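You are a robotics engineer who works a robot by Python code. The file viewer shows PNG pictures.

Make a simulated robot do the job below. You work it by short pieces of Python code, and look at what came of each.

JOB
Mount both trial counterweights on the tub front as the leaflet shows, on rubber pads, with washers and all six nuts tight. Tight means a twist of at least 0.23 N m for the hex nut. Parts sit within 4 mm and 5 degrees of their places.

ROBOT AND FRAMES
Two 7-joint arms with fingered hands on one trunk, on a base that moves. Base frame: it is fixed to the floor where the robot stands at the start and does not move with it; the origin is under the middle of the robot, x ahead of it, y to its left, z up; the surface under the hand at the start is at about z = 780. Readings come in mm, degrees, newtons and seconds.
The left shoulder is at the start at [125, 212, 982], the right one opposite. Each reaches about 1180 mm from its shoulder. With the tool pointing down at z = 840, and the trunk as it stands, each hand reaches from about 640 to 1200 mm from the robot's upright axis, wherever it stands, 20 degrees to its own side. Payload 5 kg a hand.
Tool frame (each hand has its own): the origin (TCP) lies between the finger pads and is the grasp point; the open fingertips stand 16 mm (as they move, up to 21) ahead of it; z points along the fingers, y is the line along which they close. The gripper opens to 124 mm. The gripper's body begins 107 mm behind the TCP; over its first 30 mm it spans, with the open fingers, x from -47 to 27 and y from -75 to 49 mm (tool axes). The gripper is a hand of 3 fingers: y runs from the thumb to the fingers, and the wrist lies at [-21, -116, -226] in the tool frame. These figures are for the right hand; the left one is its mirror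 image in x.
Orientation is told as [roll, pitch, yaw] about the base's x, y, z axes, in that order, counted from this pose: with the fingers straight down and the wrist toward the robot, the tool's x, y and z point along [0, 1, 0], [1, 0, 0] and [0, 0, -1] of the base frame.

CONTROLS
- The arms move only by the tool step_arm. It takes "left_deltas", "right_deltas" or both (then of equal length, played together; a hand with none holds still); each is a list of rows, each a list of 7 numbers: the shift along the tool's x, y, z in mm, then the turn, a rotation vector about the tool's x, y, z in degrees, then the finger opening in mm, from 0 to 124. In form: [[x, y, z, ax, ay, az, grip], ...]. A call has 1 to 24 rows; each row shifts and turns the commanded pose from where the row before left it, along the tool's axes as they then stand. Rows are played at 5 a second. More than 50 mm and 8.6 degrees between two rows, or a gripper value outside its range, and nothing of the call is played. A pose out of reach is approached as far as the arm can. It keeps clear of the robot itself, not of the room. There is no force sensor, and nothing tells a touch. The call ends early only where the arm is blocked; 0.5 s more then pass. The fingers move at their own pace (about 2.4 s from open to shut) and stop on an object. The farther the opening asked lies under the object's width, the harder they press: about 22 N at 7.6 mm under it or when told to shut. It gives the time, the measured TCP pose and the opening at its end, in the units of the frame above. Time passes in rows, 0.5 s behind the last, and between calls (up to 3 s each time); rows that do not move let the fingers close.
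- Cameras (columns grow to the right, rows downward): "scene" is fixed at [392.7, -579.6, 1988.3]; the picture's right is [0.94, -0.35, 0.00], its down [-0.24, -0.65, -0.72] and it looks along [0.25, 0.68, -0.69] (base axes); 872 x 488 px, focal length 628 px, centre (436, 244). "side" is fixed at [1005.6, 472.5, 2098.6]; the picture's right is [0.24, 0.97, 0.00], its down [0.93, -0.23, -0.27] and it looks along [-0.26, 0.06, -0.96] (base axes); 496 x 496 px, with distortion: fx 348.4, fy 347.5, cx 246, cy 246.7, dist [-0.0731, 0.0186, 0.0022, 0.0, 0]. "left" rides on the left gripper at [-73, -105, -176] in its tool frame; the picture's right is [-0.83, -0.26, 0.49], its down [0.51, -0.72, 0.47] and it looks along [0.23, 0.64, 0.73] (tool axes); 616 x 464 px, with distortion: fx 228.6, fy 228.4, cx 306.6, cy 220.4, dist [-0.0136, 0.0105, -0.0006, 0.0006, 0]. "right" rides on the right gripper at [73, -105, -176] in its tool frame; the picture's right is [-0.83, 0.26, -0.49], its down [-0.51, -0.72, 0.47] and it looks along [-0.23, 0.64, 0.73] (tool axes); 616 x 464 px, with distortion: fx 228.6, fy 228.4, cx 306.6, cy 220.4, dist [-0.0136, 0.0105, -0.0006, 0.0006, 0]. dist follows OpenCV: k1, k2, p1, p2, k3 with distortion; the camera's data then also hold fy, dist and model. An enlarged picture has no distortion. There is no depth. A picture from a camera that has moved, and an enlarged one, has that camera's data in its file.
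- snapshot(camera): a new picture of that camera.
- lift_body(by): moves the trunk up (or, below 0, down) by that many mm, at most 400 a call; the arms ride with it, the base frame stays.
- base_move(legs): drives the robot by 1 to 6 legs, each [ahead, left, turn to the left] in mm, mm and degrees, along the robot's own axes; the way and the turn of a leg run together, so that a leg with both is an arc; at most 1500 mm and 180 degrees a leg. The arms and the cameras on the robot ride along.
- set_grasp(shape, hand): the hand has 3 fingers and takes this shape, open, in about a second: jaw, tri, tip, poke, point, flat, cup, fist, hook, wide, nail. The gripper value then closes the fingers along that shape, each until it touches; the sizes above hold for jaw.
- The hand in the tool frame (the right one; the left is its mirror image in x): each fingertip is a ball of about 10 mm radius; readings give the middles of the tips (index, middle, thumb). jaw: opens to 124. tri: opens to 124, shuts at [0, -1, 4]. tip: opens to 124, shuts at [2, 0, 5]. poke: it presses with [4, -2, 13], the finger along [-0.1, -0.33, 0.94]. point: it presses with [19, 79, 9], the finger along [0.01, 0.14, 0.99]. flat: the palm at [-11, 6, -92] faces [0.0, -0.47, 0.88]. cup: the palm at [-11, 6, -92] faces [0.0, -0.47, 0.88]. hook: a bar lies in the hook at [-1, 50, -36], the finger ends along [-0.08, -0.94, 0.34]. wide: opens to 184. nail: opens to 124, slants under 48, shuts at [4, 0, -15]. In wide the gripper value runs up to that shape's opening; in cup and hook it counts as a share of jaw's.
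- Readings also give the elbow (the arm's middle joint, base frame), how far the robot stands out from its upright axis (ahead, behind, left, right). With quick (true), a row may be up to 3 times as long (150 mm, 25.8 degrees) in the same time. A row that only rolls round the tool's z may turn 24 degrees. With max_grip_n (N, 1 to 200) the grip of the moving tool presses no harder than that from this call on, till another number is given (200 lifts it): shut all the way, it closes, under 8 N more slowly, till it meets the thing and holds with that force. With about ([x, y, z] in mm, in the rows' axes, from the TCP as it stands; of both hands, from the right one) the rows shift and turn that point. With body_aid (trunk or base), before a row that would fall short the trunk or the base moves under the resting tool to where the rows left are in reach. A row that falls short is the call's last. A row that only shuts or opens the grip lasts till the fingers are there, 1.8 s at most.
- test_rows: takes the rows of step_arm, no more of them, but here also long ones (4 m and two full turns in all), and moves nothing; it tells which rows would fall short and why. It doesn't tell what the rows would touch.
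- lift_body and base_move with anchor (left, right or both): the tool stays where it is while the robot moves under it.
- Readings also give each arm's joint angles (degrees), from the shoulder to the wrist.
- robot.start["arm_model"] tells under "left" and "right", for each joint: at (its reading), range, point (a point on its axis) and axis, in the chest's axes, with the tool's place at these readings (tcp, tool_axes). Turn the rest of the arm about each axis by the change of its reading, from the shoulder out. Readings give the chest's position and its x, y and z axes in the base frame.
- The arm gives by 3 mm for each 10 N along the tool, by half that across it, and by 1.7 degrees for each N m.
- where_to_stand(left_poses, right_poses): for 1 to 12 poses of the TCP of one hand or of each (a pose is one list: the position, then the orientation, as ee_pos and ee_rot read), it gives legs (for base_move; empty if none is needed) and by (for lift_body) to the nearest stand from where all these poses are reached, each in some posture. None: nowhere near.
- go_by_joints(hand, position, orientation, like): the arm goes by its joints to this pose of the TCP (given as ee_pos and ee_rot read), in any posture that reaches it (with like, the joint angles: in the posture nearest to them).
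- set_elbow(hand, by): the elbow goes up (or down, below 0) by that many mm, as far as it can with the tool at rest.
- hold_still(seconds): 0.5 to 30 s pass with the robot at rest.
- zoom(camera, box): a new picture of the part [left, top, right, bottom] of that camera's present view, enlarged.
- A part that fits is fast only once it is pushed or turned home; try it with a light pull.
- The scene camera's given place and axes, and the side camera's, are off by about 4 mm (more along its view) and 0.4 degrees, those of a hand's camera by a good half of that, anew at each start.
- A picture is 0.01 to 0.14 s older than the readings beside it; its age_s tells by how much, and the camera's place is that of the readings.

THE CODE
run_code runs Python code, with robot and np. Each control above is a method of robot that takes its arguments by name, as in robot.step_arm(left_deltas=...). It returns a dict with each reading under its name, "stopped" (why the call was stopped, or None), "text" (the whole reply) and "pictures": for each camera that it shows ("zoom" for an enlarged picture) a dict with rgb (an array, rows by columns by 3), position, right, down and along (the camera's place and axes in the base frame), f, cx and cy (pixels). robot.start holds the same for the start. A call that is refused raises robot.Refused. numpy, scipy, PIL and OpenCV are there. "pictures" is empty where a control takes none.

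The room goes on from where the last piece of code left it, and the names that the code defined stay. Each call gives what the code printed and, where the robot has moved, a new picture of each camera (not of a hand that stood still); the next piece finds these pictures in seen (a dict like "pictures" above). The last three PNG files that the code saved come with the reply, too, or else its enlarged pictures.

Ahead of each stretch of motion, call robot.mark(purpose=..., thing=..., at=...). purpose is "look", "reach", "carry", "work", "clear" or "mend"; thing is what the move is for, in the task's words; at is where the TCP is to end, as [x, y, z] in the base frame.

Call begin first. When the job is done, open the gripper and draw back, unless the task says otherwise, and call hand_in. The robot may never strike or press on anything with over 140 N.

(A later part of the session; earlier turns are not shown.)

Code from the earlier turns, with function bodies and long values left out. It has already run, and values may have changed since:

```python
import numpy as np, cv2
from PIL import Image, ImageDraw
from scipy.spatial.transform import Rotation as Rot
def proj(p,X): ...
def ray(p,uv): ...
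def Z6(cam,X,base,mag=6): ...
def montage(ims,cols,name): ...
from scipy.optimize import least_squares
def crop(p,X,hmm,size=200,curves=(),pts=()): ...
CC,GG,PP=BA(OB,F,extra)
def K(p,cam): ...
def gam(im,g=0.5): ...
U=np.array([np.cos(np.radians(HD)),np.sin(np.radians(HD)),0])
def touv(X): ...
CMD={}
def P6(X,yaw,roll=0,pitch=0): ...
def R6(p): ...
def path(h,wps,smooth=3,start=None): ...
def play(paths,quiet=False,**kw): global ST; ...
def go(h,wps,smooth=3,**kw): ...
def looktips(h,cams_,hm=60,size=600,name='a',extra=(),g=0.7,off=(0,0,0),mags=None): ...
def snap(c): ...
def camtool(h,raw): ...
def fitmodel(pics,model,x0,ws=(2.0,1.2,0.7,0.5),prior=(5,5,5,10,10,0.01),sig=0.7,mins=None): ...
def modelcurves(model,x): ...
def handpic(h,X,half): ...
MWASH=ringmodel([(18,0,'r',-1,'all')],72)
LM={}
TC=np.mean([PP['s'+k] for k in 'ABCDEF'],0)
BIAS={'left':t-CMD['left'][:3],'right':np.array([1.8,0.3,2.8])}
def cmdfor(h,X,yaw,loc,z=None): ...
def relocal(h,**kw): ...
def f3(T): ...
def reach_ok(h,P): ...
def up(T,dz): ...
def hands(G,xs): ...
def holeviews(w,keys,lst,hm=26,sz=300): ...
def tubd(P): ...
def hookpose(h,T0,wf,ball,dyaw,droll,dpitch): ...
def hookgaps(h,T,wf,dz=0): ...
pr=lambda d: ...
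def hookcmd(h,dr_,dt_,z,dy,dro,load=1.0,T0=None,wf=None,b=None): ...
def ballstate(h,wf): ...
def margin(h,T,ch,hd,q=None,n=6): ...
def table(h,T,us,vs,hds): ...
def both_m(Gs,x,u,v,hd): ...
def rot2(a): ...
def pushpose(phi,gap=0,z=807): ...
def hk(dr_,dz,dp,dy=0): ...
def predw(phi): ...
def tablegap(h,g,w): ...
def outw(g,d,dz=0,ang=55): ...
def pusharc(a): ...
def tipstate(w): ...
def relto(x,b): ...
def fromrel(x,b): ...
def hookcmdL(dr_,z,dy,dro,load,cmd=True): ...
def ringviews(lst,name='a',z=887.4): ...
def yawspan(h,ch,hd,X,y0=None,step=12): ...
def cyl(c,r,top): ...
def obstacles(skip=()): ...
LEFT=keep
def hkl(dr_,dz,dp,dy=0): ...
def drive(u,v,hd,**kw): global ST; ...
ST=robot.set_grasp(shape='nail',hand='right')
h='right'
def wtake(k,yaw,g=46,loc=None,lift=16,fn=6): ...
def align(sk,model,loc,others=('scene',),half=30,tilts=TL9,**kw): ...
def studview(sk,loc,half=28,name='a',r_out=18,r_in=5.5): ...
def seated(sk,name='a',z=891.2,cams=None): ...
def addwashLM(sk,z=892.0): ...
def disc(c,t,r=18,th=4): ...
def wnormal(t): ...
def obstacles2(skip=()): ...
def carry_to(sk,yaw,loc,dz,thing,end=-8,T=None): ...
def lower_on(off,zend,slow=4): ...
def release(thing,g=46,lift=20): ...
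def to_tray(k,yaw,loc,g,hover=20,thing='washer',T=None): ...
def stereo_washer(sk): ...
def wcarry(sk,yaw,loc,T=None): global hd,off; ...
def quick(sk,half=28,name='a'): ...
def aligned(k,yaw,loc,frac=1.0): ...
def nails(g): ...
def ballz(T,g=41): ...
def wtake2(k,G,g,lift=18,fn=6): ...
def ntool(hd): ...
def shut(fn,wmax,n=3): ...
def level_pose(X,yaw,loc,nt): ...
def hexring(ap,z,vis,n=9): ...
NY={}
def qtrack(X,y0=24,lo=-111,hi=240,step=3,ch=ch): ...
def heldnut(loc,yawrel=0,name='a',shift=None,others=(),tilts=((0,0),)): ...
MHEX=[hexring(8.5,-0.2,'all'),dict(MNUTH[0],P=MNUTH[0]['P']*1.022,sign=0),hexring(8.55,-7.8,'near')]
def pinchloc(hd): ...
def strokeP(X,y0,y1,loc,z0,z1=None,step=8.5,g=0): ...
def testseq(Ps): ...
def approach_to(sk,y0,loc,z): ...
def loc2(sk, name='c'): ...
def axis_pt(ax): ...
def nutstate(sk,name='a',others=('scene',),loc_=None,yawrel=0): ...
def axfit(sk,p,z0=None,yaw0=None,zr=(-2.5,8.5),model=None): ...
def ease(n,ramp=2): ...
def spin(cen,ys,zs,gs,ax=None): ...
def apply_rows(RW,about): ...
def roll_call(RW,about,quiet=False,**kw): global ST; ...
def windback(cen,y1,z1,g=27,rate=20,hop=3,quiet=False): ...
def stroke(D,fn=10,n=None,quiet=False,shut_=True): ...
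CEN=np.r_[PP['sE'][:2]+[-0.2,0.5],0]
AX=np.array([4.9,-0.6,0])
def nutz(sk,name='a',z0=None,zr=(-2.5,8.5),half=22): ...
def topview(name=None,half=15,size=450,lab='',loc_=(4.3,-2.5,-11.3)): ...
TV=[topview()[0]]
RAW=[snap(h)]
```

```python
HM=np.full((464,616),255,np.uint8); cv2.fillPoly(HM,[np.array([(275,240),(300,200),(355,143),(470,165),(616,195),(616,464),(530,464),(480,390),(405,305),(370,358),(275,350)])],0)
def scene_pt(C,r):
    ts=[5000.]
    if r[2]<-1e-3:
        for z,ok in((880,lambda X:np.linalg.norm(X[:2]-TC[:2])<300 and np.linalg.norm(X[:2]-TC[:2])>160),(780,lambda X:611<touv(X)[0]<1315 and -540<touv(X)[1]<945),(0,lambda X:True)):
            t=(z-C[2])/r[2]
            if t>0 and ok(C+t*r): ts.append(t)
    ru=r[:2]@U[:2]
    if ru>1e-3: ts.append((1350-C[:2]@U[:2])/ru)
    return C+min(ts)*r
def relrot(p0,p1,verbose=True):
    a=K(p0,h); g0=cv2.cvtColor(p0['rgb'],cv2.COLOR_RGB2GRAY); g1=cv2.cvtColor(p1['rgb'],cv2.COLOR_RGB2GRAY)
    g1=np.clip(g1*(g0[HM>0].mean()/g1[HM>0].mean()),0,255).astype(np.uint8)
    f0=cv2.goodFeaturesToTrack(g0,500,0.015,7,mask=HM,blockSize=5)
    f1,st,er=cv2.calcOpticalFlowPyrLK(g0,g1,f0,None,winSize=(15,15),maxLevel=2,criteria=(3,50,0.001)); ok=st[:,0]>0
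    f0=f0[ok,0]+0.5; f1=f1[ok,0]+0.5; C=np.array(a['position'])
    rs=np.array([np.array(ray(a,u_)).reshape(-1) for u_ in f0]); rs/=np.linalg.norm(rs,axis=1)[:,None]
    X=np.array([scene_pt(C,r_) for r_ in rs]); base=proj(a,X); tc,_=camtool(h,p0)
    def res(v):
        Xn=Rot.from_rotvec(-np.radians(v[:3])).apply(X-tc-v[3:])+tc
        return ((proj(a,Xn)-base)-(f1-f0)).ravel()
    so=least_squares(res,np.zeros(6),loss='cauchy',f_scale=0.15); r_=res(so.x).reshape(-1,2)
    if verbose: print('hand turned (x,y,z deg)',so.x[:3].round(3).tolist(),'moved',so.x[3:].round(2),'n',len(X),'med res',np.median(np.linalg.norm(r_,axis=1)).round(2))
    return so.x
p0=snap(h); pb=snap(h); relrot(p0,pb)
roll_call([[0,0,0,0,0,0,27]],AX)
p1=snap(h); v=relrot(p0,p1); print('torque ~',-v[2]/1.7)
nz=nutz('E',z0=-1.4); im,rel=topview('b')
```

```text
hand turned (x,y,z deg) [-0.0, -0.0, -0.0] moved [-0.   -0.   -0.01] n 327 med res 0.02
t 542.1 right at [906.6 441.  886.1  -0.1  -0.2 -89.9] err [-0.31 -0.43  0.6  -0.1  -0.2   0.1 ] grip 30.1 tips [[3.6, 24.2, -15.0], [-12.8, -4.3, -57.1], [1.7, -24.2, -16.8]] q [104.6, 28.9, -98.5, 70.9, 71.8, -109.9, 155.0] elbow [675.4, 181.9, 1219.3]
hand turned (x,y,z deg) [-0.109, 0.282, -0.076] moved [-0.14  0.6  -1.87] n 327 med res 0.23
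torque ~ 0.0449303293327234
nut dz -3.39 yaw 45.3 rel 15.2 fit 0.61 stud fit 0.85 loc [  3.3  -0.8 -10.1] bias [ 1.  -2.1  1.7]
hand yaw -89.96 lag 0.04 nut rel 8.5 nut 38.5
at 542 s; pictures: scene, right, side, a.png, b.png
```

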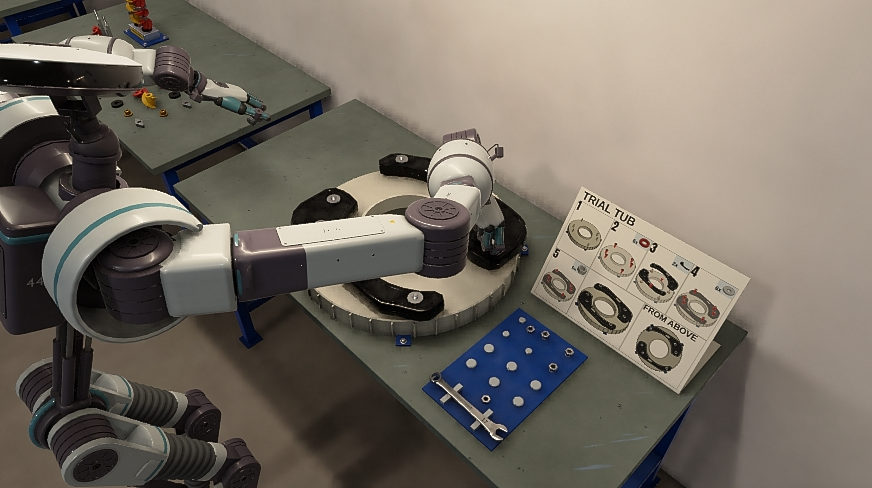

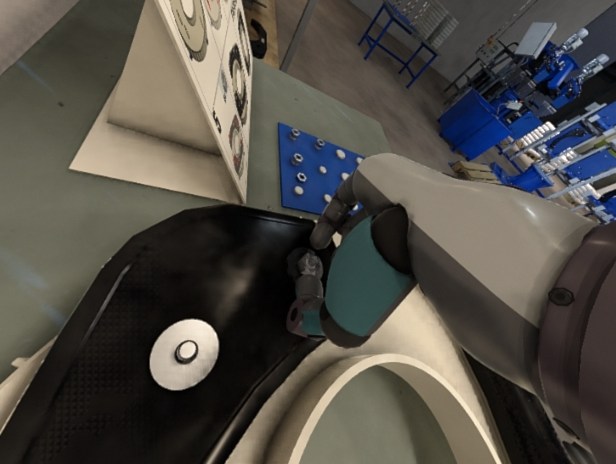

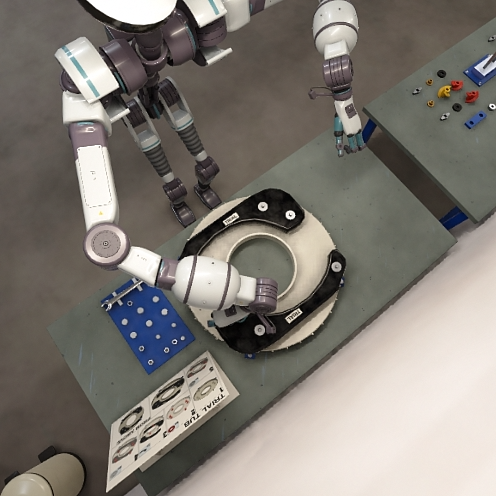

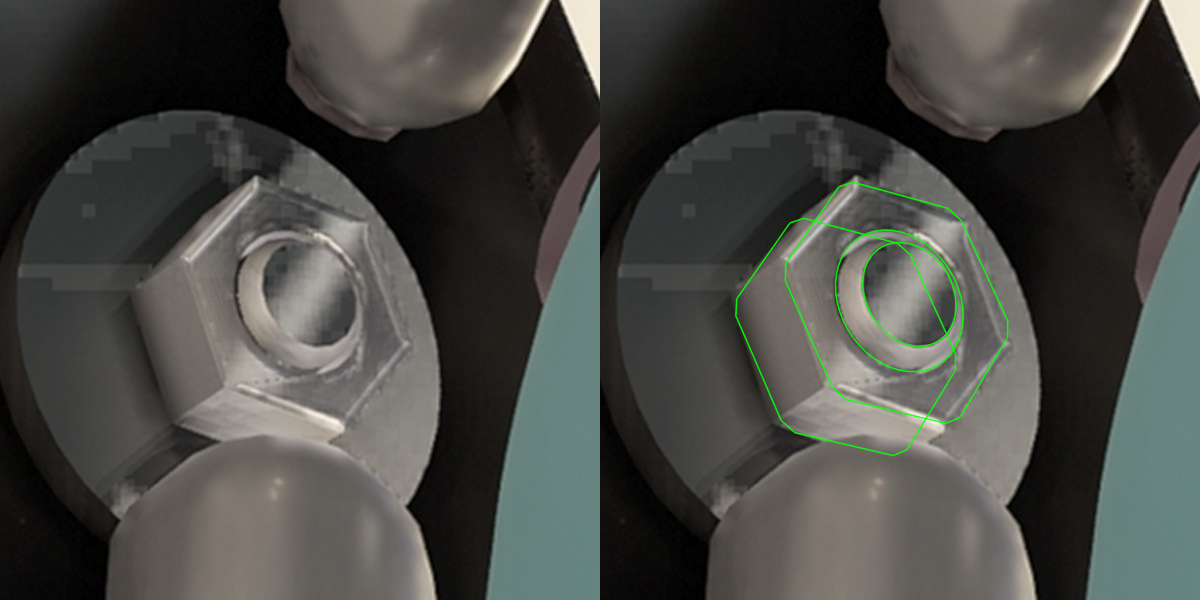

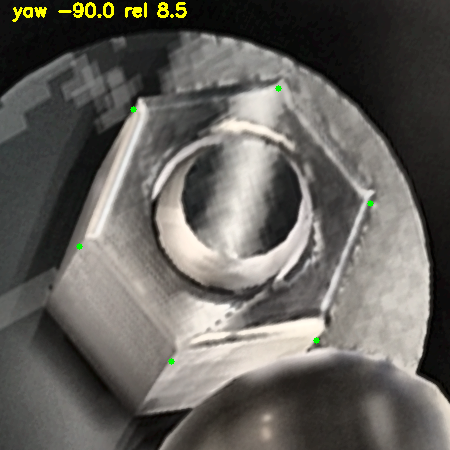

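```python
def windback(cen,y1,z1,g=27,rate=20,hop=3,quiet=False):
    y0=CMD[h][5]; D=y1-y0-16; n=int(np.ceil(D/rate))+1; w=np.ones(n); w[0]=w[-1]=0.7; w*=D/w.sum()
    RW=([[0,0,0,0,0,0,g]] if CMD[h][6]!=g else [])+[[0,0,-hop,0,0,-8,g]]+[[0,0,0,0,0,-a,g] for a in w]
    Q=apply_rows(RW,AX); R=R6(Q[:6]); c=Q[:3]+R@AX
    dl=R.T@(np.r_[cen[:2],z1]-c); RW.append([*dl,0,0,-8,g])
    roll_call(RW,AX,quiet=quiet)
windback(CEN,97,885.6)
stroke(40,fn=30,n=6)
TV=[topview()[0]]; montage(TV,1,'a')
```

```text
t 545.3 right at [917.6  443.5  886.3    0.32  -0.16  97.3 ] err [ 1.    0.28  0.7   0.32 -0.16  0.3 ] grip 28.3 tips [[4.0, 24.3, -14.8], [-12.8, -5.5, -56.5], [3.0, -24.1, -16.7]] q [101.6, 47.7, -93.5, 73.6, 119.3, -54.3, -62.4] elbow [647.7, 25.5, 1215.8]
t 548.8 right at [917.1  439.4  888.1    0.39   0.23  56.8 ] err [ 0.86 -0.46  2.5   0.39  0.23 -0.2 ] grip 13.1 tips [[5.5, 15.5, -15.6], [-12.9, -4.0, -65.2], [0.4, -15.6, -16.3]] q [110.7, 52.7, -108.2, 89.4, 85.9, -33.1, 5.2] elbow [632.1, -12.3, 1263.6]
hand yaw 56.78 lag -0.22 nut rel -18.5 nut 38.3
at 549 s; pictures: scene, right, side, a.png
```

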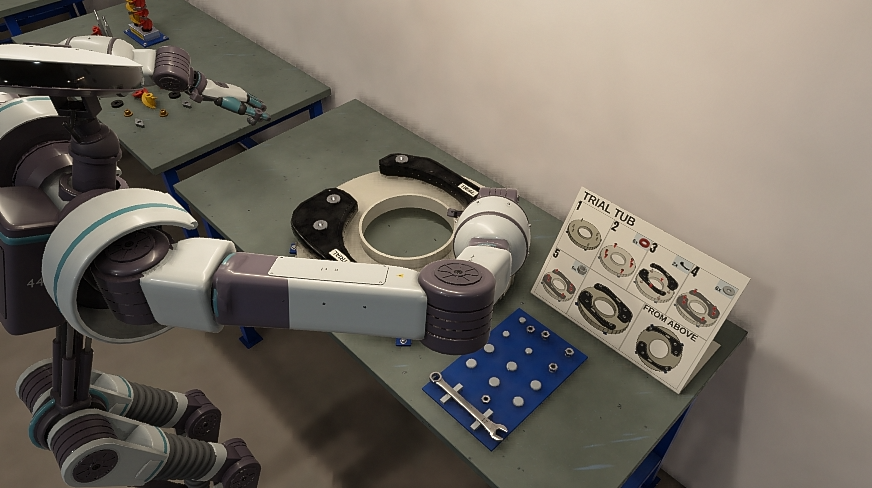

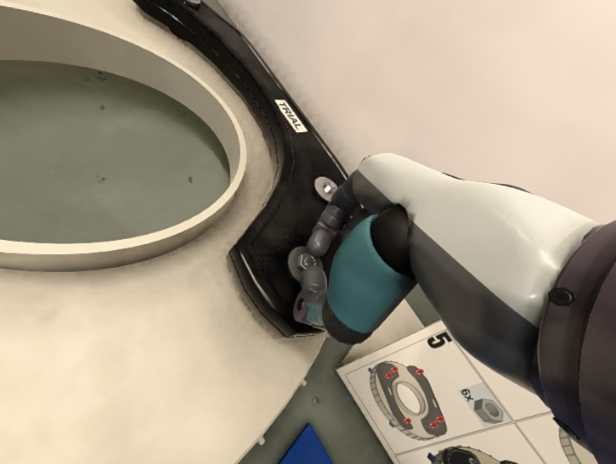

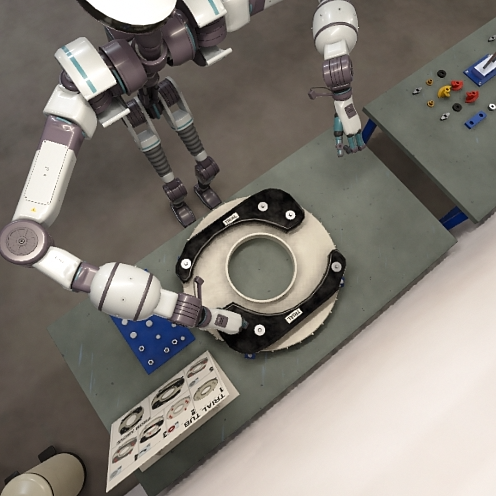

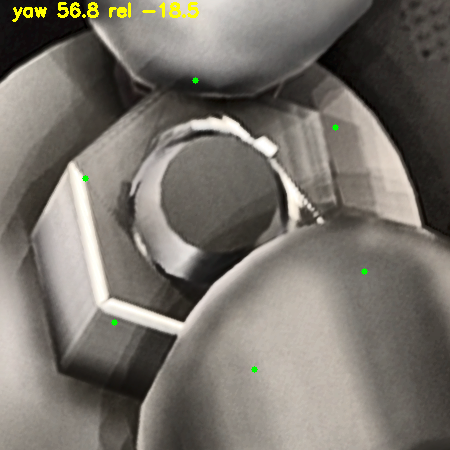

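```python
roll_call([[0,0,0,0,0,6,0]]*3,AX,max_grip_n=30)
TV.append(topview()[0]); RAW=[snap(h)]
roll_call([[0,0,0,0,0,4,0]]*3,AX,max_grip_n=30)
TV.append(topview()[0]); RAW.append(snap(h)); montage(TV,3,'a')
looktips(h,['right','scene','side'],hm=32,name='b')
```

```text
t 549.9 right at [916.8  436.9  888.3    0.22   0.05  39.1 ] err [ 1.44 -1.7   2.7   0.22  0.05  0.1 ] grip 11.1 tips [[6.2, 14.5, -15.3], [-13.0, -3.5, -68.5], [0.1, -16.2, -16.4]] q [111.1, 52.9, -109.3, 94.2, 62.7, -38.0, 41.2] elbow [635.4, -8.2, 1265.9]
hand yaw 39.02 lag 0.02 nut rel -1.0 nut 38.0
t 550.9 right at [914.3  435.5  888.8    0.31   0.05  27.2 ] err [-0.27 -2.43  3.2   0.31  0.05  0.2 ] grip 11.0 tips [[6.5, 15.7, -14.5], [-13.0, -2.9, -70.9], [-0.2, -15.5, -17.1]] q [111.1, 52.4, -108.5, 96.9, 53.0, -45.7, 59.5] elbow [635.1, -10.1, 1260.9]
hand yaw 27.30 lag 0.30 nut rel 10.0 nut 37.3
at 551 s; pictures: scene, right, side, a.png, b.png
```

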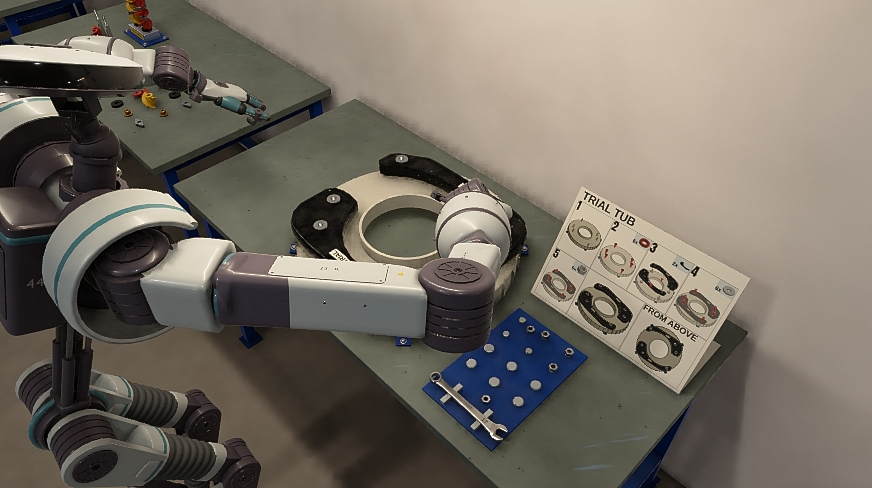

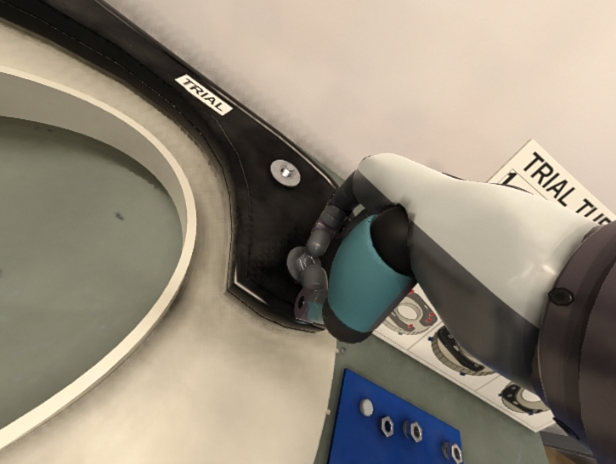

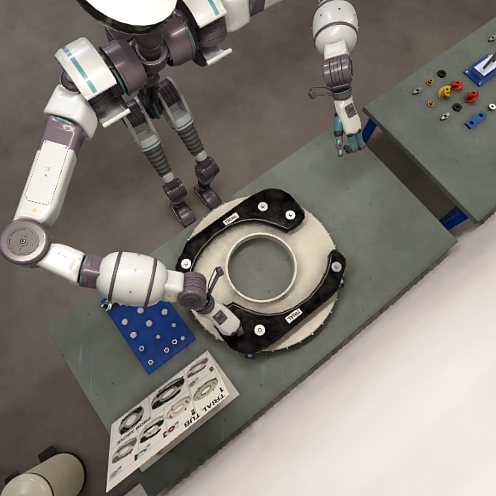

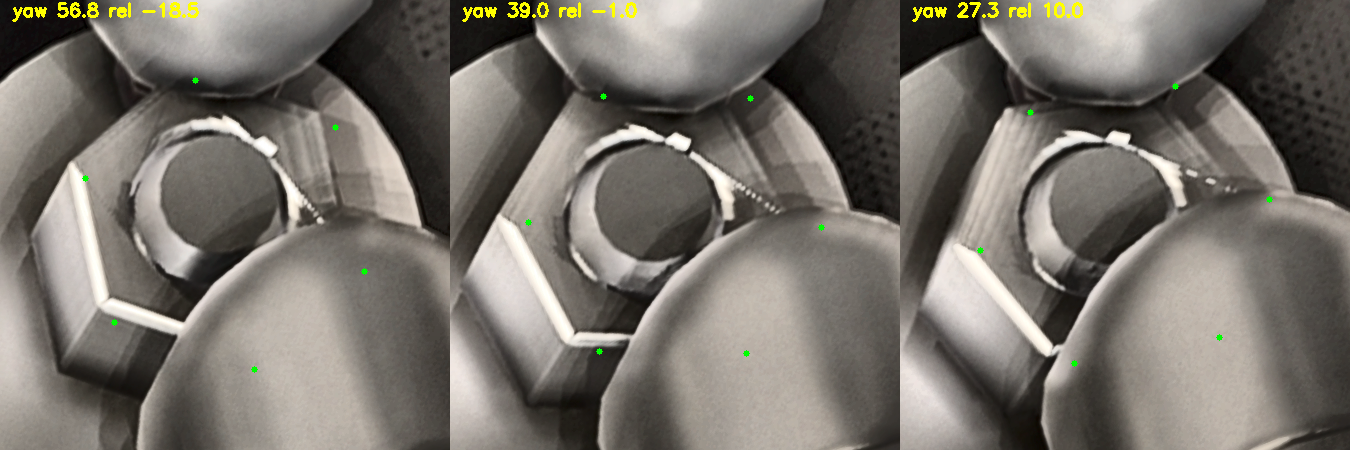

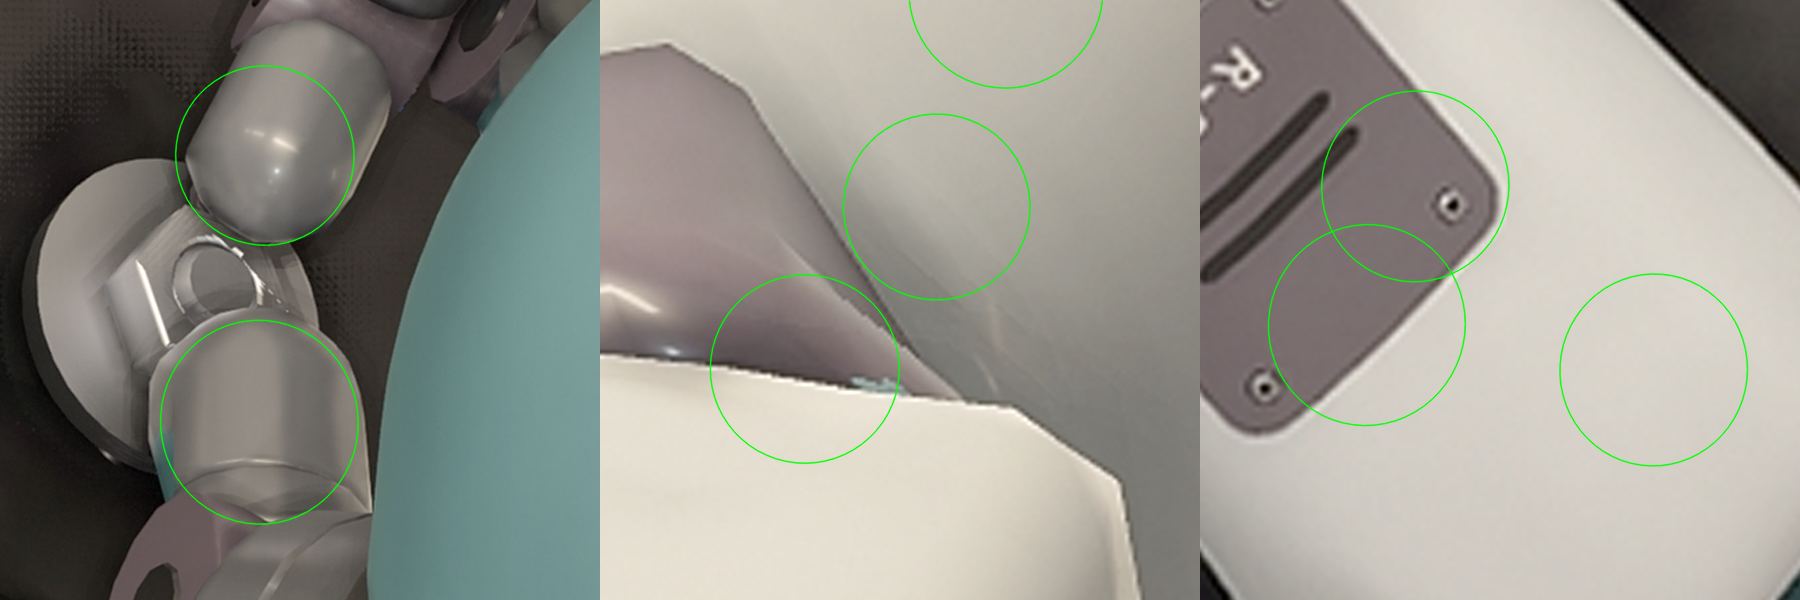

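```python
p0=snap(h); q0=np.array(ST[h+'_joint angles']); r0=np.array(ST[h+'_ee_rot'])
roll_call([[0,0,0,0,0,0,27]],AX)
p1=snap(h); v=relrot(p0,p1); print('torque ~',-v[2]/1.7, 'dq',np.array(ST[h+'_joint angles'])-q0, np.array(ST[h+'_ee_rot'])-r0)
im,rel=topview('a')
```

```text
t 552.4 right at [913.7 438.7 887.1   0.    0.   27.3] err [-0.87  0.77  1.5   0.    0.    0.3 ] grip 28.2 tips [[4.7, 24.2, -14.7], [-13.2, -3.8, -58.3], [2.7, -24.8, -16.2]] q [111.0, 52.1, -108.5, 96.8, 52.9, -46.0, 59.6] elbow [634.3, -6.2, 1262.6]
hand turned (x,y,z deg) [-0.308, 0.173, -0.153] moved [ 0.1   2.39 -1.7 ] n 55 med res 0.24
torque ~ 0.08990169775779826 dq [-0.1 -0.3  0.  -0.1 -0.1 -0.3  0.1] [-0.3  0.1  0.1]
hand yaw 27.28 lag 0.28 nut rel 10.5 nut 37.8
at 552 s; pictures: scene, right, side, a.png
```

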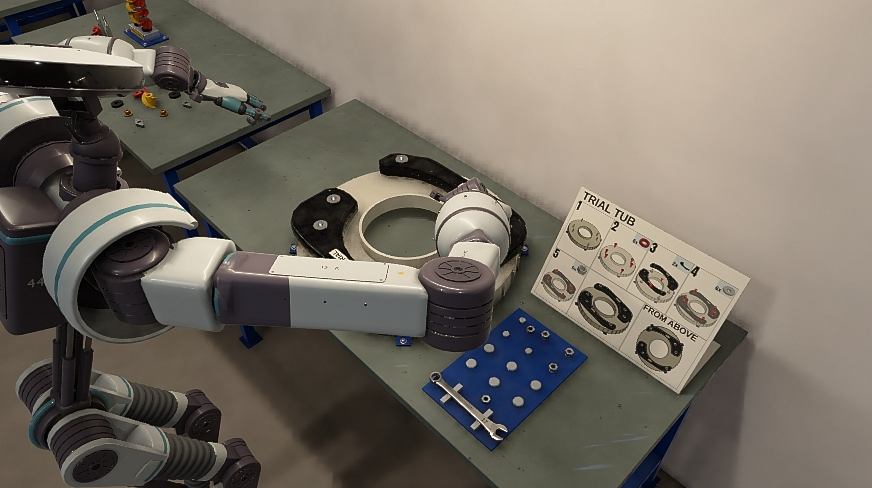

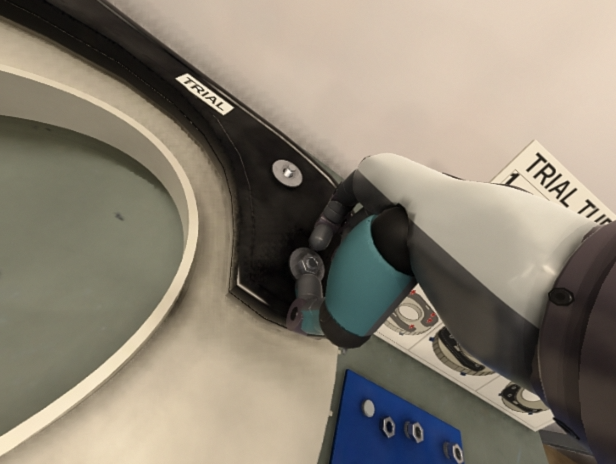

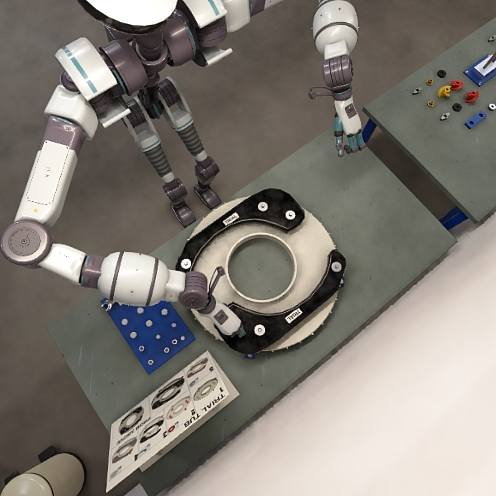

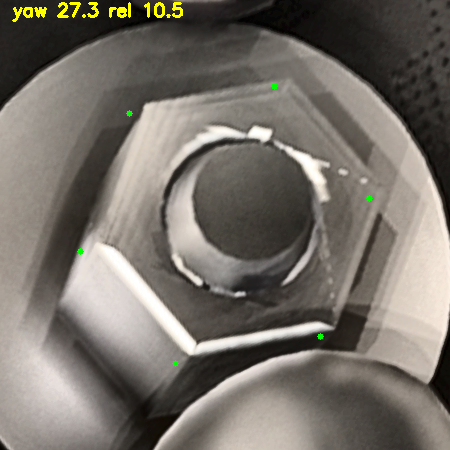

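```python
NA={'E':37.8}
def leave(thing='nut',g=22,lift=20):
    T=CMD[h][:6].copy(); robot.mark(purpose='clear',thing=thing,at=f3(up(T,lift)))
    go(h,[(up(T,lift),CMD[h][6],12)],smooth=1,quiet=True)
def to_tray(k,yaw,loc,g,hover=20,thing='washer',T=None,rise=0):
    G=cmdfor(h,PP[k],yaw,loc) if T is None else T
    robot.mark(purpose='reach',thing=thing,at=f3(G))
    A=CMD[h][:6].copy(); g0=CMD[h][6]; dxy=G[:2]-A[:2]; L=np.linalg.norm(dxy); zc=924
    def mid(s,z):
        Q=A+(G-A)*s/L; Q[2]=z; return Q
    via=[]
    if A[0]<650 and A[1]>600:
        V=mid(L*0.45,zc); V[:2]+=[45,20]; via=[(V,g,48)]
    wps=([(up(A,rise),g0,12)] if rise else [])+[(mid(22,zc),g,30)]+via+[(mid(L-70,zc-4),g,48),(mid(L-12,G[2]+hover+45),g,36),(up(G,hover),g,18)]
    P=path(h,wps); reach_ok(h,P); play({h:P})
LM.pop('uE'); NLOC=np.array([3.7,-1.4,-16.6]); BIAS[h]=np.array([-0.3,0.3,1.2])
to_tray('n4',NY['n4']+60,NLOC,22,hover=26,thing='nut',rise=18)
t,R=relocal(h,nmax=8,maxd=330)
bs={c:K(snap(c),c) for c in('scene','side')}
def stereo_nut(sk):
    S=PP['s'+sk]; X=S+[0,0,-1.3]; pics=[K(Z6(c,X,bs[c],6),c) for c in bs]; best=None
    for a in range(0,60,10):
        x,fr=fitmodel(pics,[MHEX[0],MHEX[2]],np.r_[X,0,0,a],ws=(1.5,1.0,0.7,0.7),prior=(2,2,2,0.001,0.001,20))
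        if best is None or fr>best[1]: best=(x,fr)
    x,fr=best; w,f2=fitmodel(pics,MWASH,np.r_[S[:2],891.3,0,0,0],ws=(2.0,1.5,1.0,0.7),prior=(5,5,5,10,10,0.01))
    print(sk,'nut-stud',(x[:3]-S).round(2),'angle %.1f'%(x[5]%60),round(fr,2),'washer',(w[:3]-S).round(2),w[3:5].round(1),round(f2,2))
    return [gam(crop(q,X,22,400,modelcurves(MHEX,x)[::2]+modelcurves(MWASH,w))[0],0.7) for q in pics],x,w
ims,x,w=stereo_nut('E'); montage(ims,2,'a')
```

```text
t 556.1 right at [961.3  192.1  811.8    0.14   0.02  53.6 ] err [2.16 0.38 2.21 0.14 0.02 0.27] grip 23.2 tips [[5.8, 21.2, -15.0], [-12.8, -3.4, -57.3], [3.0, -21.8, -17.4]] q [99.4, 66.8, -103.4, 78.2, 112.4, -30.4, -34.6] elbow [563.0, -112.7, 1227.9]
localize right shift [-2.46  1.46  0.58] +- [0.21 0.14 0.37] {'n2': 0.3, 'n3': 0.5} tool [960.23 192.86 812.09] -cmd [1.08 1.14 2.51]
E nut-stud [-0.19 -0.31 -1.13] angle 37.9 0.56 washer [ 0.76  0.15 -9.32] [ 0. -0.] 0.94
at 556 s; pictures: scene, right, side, c.png, a.png
```

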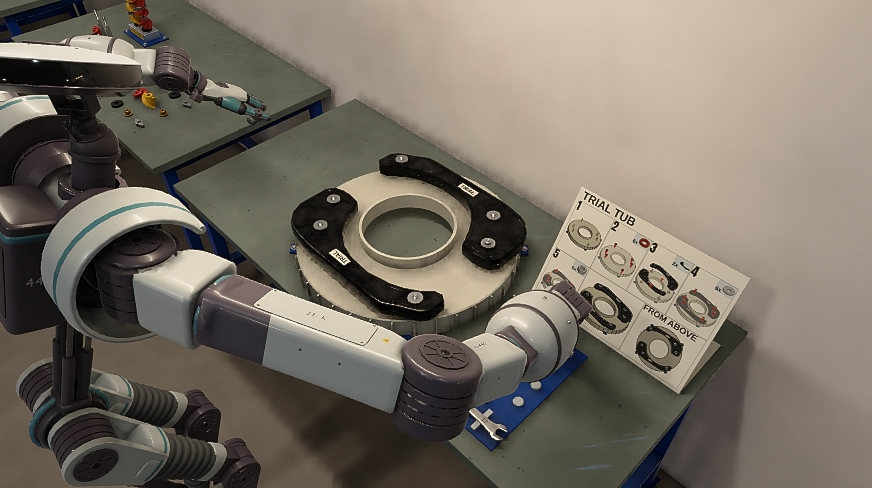

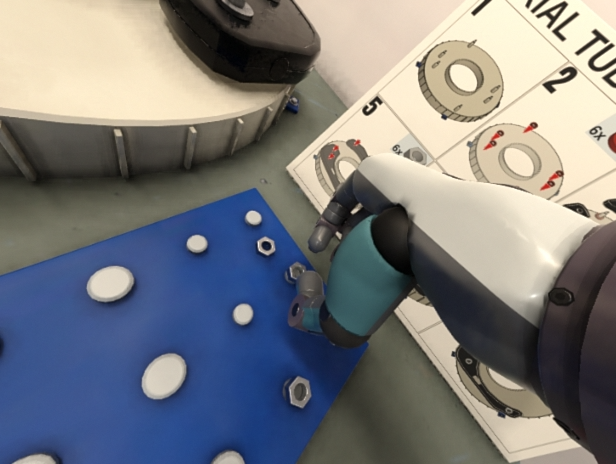

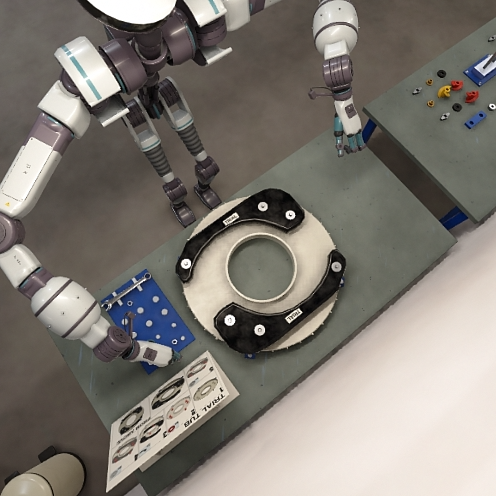

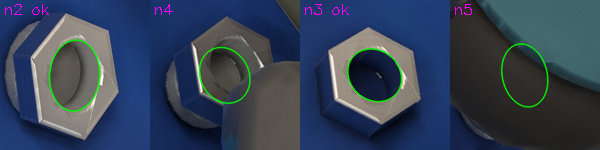

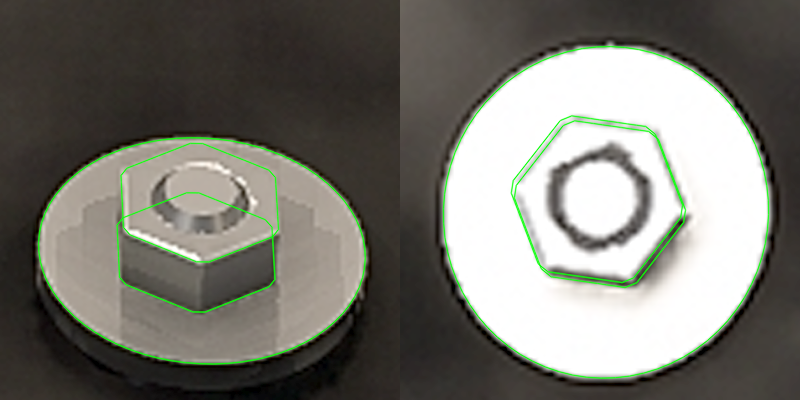

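```python
LM['uE']=(w[:3].copy(),MWASH,24)
def ntake(k,yaw,loc,fn=8,G=None,lift=20):
    G=cmdfor(h,PP[k],yaw,loc) if G is None else G
    go(h,[(up(G,8),22,11),(G,22,4)],smooth=2)
    w=shut(fn,13.5); LM.pop(k,None); LEFT.discard(k); assert 6<w<13.5
    robot.mark(purpose='carry',thing='nut',at=f3(up(G,lift)))
    go(h,[(up(CMD[h][:6],lift),0,8)],smooth=1)
    hd=heldnut(loc); l=pinchloc(hd); print('pinch',l); return hd,l
BIAS[h][2]=2.0
hd,loc=ntake('n4',NY['n4']+60,NLOC)
for y0,y1 in((130,-110),(134,-106),(138,-102),(125,-60)):
    print(y0,y1,testseq([approach_to('D',y0,loc,890),strokeP(PP['sD'],y0,y1,loc,888,step=15)[1:]])[:300])
```

```text
t 557.4 right at [959.2  190.5  783.2    0.14   0.02  53.6 ] err [ 1.44 -0.37  0.41  0.14  0.02  0.27] grip 23.2 tips [[5.8, 21.2, -15.0], [-12.8, -3.4, -57.3], [3.0, -21.8, -17.4]] q [99.1, 65.9, -105.6, 77.1, 115.2, -28.0, -37.2] elbow [567.7, -107.3, 1219.4]
width 13.9 [[6.0, 15.5, -15.6], [-13.5, -3.7, -63.1], [2.6, -16.8, -17.0]]
width 13.3 [[6.0, 15.5, -15.6], [-12.9, -4.2, -70.0], [2.6, -16.8, -17.0]]
t 560.3 right at [959.   191.   804.4    0.08  -0.06  53.6 ] err [ 1.24  0.13  1.61  0.08 -0.06  0.27] grip 13.2 tips [[6.0, 15.5, -15.6], [-12.8, -4.4, -71.5], [2.6, -16.8, -17.0]] q [100.9, 67.0, -105.4, 78.7, 113.2, -29.5, -34.9] elbow [565.7, -113.4, 1231.0]
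nut: tool [  4.57  -2.21 -20.16] tilt [2.97 3.35] yaw rel 2.1 fit 0.44 world [953.37 192.01 824.73]
pinch [  3.54  -0.65 -17.81]
130 -110 every row is in reach
right fingertips at the last pose, as now bent (base frame): [[966.0, 517.0, 904.0], [955.0, 542.0, 960.0], [975.0, 549.0, 906.0]]
134 -106 every row is in reach
right fingertips at the last pose, as now bent (base frame): [[967.0, 516.0, 904.0], [955.0, 541.0, 960.0], [974.0, 549.0, 906.0]]
138 -102 right hand would fall short: row 6 (row 6: the arm is stretched; short by 8.0 mm and 1.0 degrees; another posture of the arm reaches the last pose; with body_aid the robot looks for a place from which the rows are in reach)
right fingertips at the last pose, as now bent (base frame): [[969.0, 516.0,
125 -60 every row is in reach
right fingertips at the last pose, as now bent (base frame): [[980.0, 519.0, 904.0], [954.0, 527.0, 960.0], [961.0, 546.0, 906.0]]
at 560 s; pictures: scene, right, side, a.png
```

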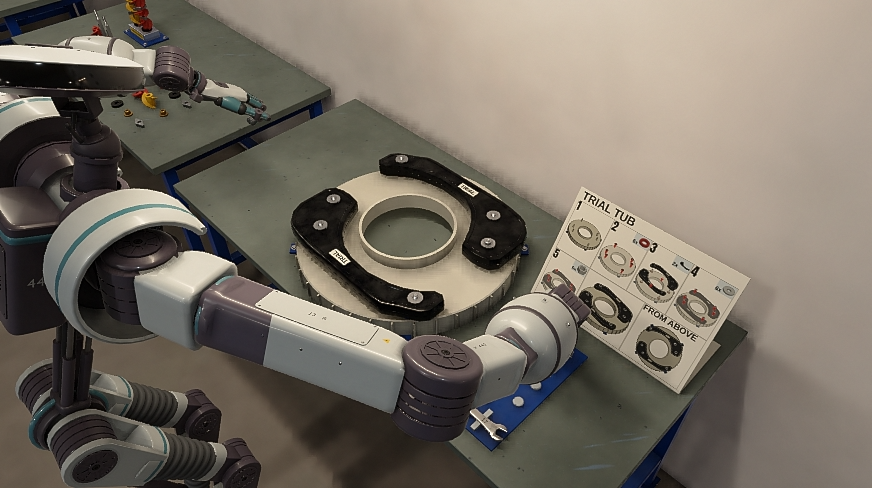

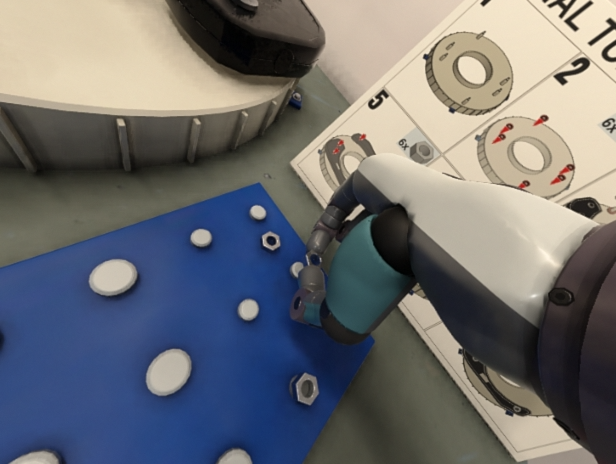

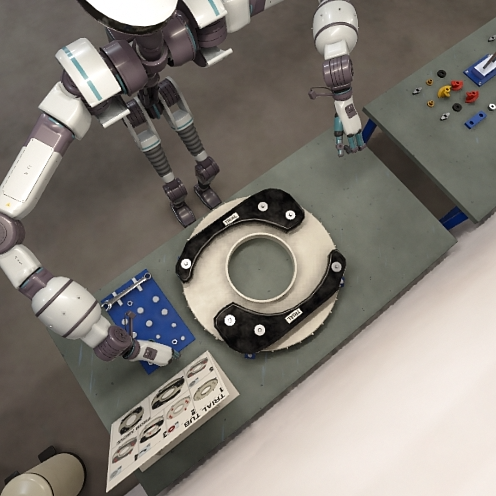

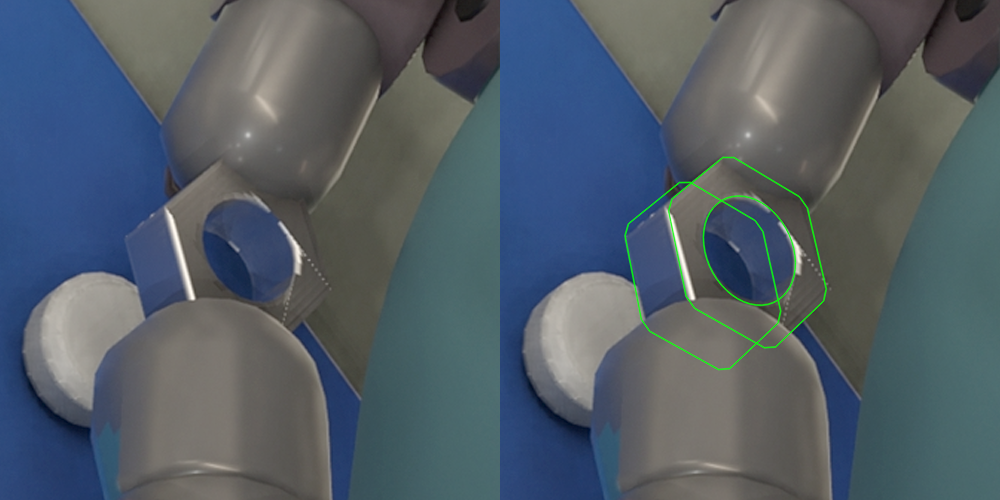

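```python
loc=np.array([3.9,-1.3,-18.6])
for y0,y1 in((225,-75),(200,-60),(185,-55)):
    print(y0,y1,testseq([approach_to('F',y0,loc,890),strokeP(PP['sF'],y0,y1,loc,888,step=17)[1:]])[:200])
def ncarry(sk,yaw,loc,others=()):
    BIAS[h]=np.array([0.2,-0.5,1.0])+R6(P6([0,0,0],yaw))@[1.1,0,0]
    carry_to(sk,yaw,loc,13,'nut')
    d=loc2(sk)
    hd=heldnut(loc,shift=d,name='a',others=others); l=pinchloc(hd); off=hd['tc']+hd['Rc']@l-PP['s'+sk]; print('pinch',l,'off',off,'free fit',hd['x'][:3]-PP['s'+sk])
    return hd,l,off,d
hd,l,off,d=ncarry('F',190,loc)
looktips(h,['scene','side'],hm=35,name='b',extra=modelcurves(MHEX,hd['x']))
```

```text
225 -75 every row is in reach
right fingertips at the last pose, as now bent (base frame): [[689.0, 320.0, 904.0], [665.0, 334.0, 960.0], [677.0, 351.0, 906.0]]
200 -60 every row is in reach
right fingertips at the last pose, as now bent (base frame): [[693.0, 323.0, 904.0], [666.0, 331.0, 960.0], [674.0, 350.0, 906.0]]
185 -55 every row is in reach
right fingertips at the last pose, as now bent (base frame): [[694.0, 323.0, 904.0], [667.0, 329.0, 960.0], [673.0, 349.0, 906.0]]
t 566.0 right at [678.9  338.9  894.6    0.15   0.33 189.9 ] err [-1.03 -2.35  0.57  0.15  0.33 -0.1 ] grip 12.5 tips [[5.9, 14.5, -15.0], [-13.0, -2.0, -71.2], [2.6, -16.8, -17.0]] q [105.4, 53.3, -100.4, 101.5, 114.9, -93.6, -120.9] elbow [630.2, -16.7, 1239.2]
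localize right shift [0. 0. 0.] +- [0.8 0.8 0.8] {} tool [679.31 340.53 894.48] -cmd [-0.62 -0.71  0.44]
washer resid [ 1.3   1.36 -0.  ] 0.5 shift [-1.3  -1.36  0.  ]
nut: tool [  3.94  -1.22 -18.18] tilt [ 1.6  -1.13] yaw rel 2.4 fit 0.64 world [680.02 335.47 912.64]
pinch [  3.9   -1.15 -18.07] off [-2.33 -0.54 11.9 ] free fit [-2.26 -0.57 12.  ]
at 566 s; pictures: scene, right, side, c.png, a.png, b.png
```

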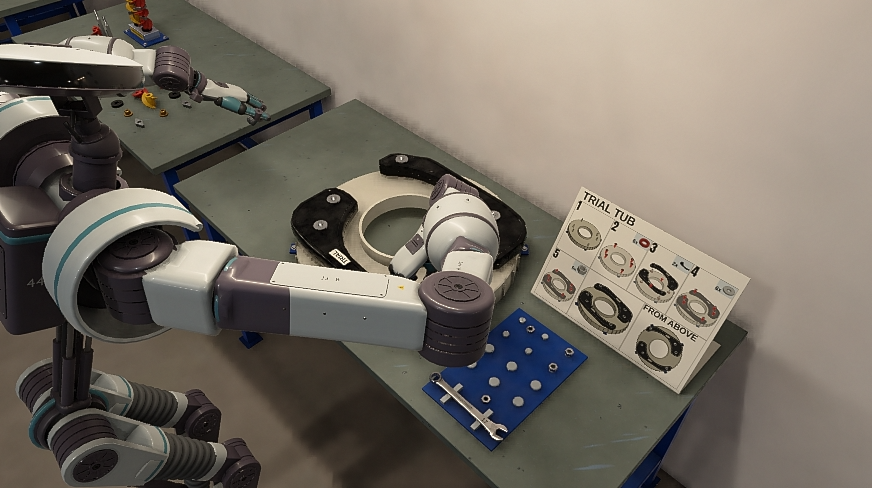

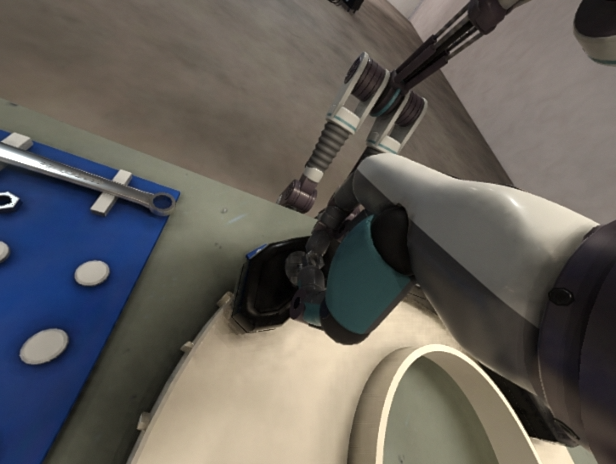

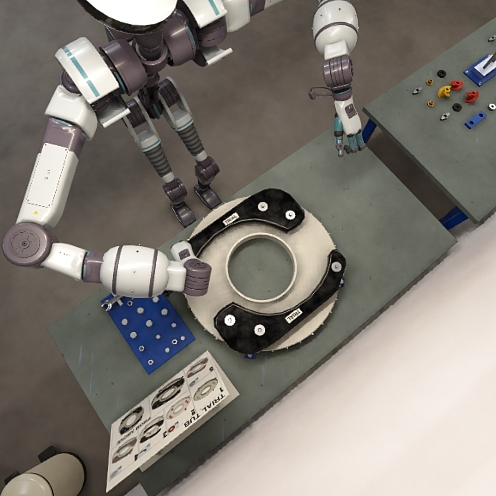

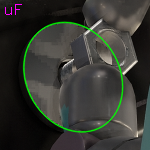

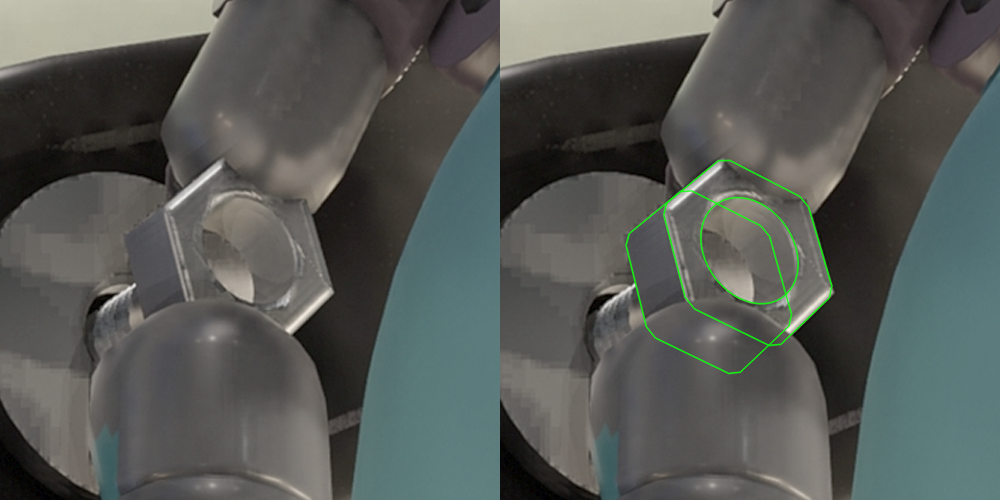

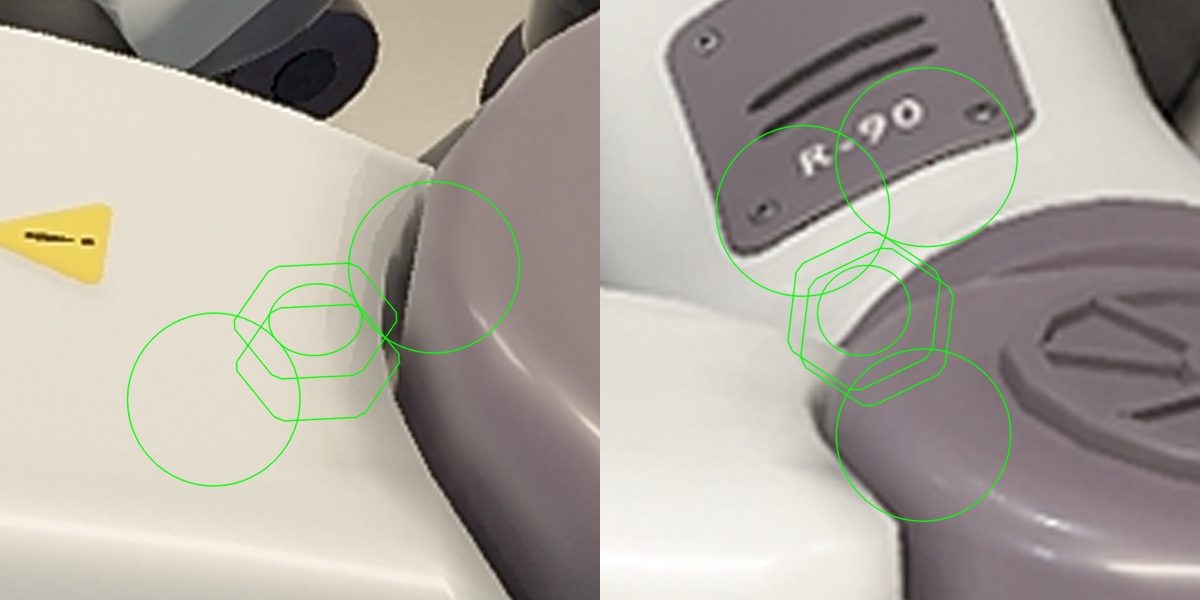

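```python
def nset(sk,off,zend=5.6,others=()):
    global hd
    T=CMD[h][:6].copy(); T[:2]-=off[:2]; A=up(T,-(off[2]-10)); B=up(T,-(off[2]-zend))
    go(h,[(A,0,4),(A,0,1),(B,0,2.5)],smooth=1)
    d=loc2(sk,name=None)
    hd=heldnut(l,shift=d,name='a',others=others); l2=pinchloc(hd); o=hd['tc']+hd['Rc']@l2-PP['s'+sk]; print('pinch',l2,'off',o,'free',hd['x'][:3]-PP['s'+sk],'bias',hd['tc']-CMD[h][:3]); return o
o=nset('F',off)
```

```text
t 567.1 right at [683.2  341.2  889.6   -0.08  -0.12 190.  ] err [ 0.94 -0.59  1.86 -0.08 -0.12 -0.  ] grip 12.5 tips [[5.9, 14.5, -15.0], [-13.0, -2.0, -71.2], [2.6, -16.8, -17.0]] q [105.0, 52.8, -100.4, 101.1, 114.2, -93.2, -120.8] elbow [630.8, -13.1, 1238.2]
localize right shift [0. 0. 0.] +- [0.8 0.8 0.8] {} tool [681.12 341.14 887.94] -cmd [-1.15 -0.65  0.2 ]
washer resid [ 2.04  0.39 -0.  ] 0.49 shift [-2.04 -0.39  0.  ]
nut: tool [  4.1   -1.57 -18.71] tilt [-0.33 -0.52] yaw rel 2.6 fit 0.64 world [681.29 337.01 906.65]
pinch [  3.83  -1.15 -18.07] off [-1.45  1.16  5.38] free [-0.99  0.96  6.02] bias [-3.19 -1.03  0.2 ]
at 567 s; pictures: scene, right, side, a.png
```

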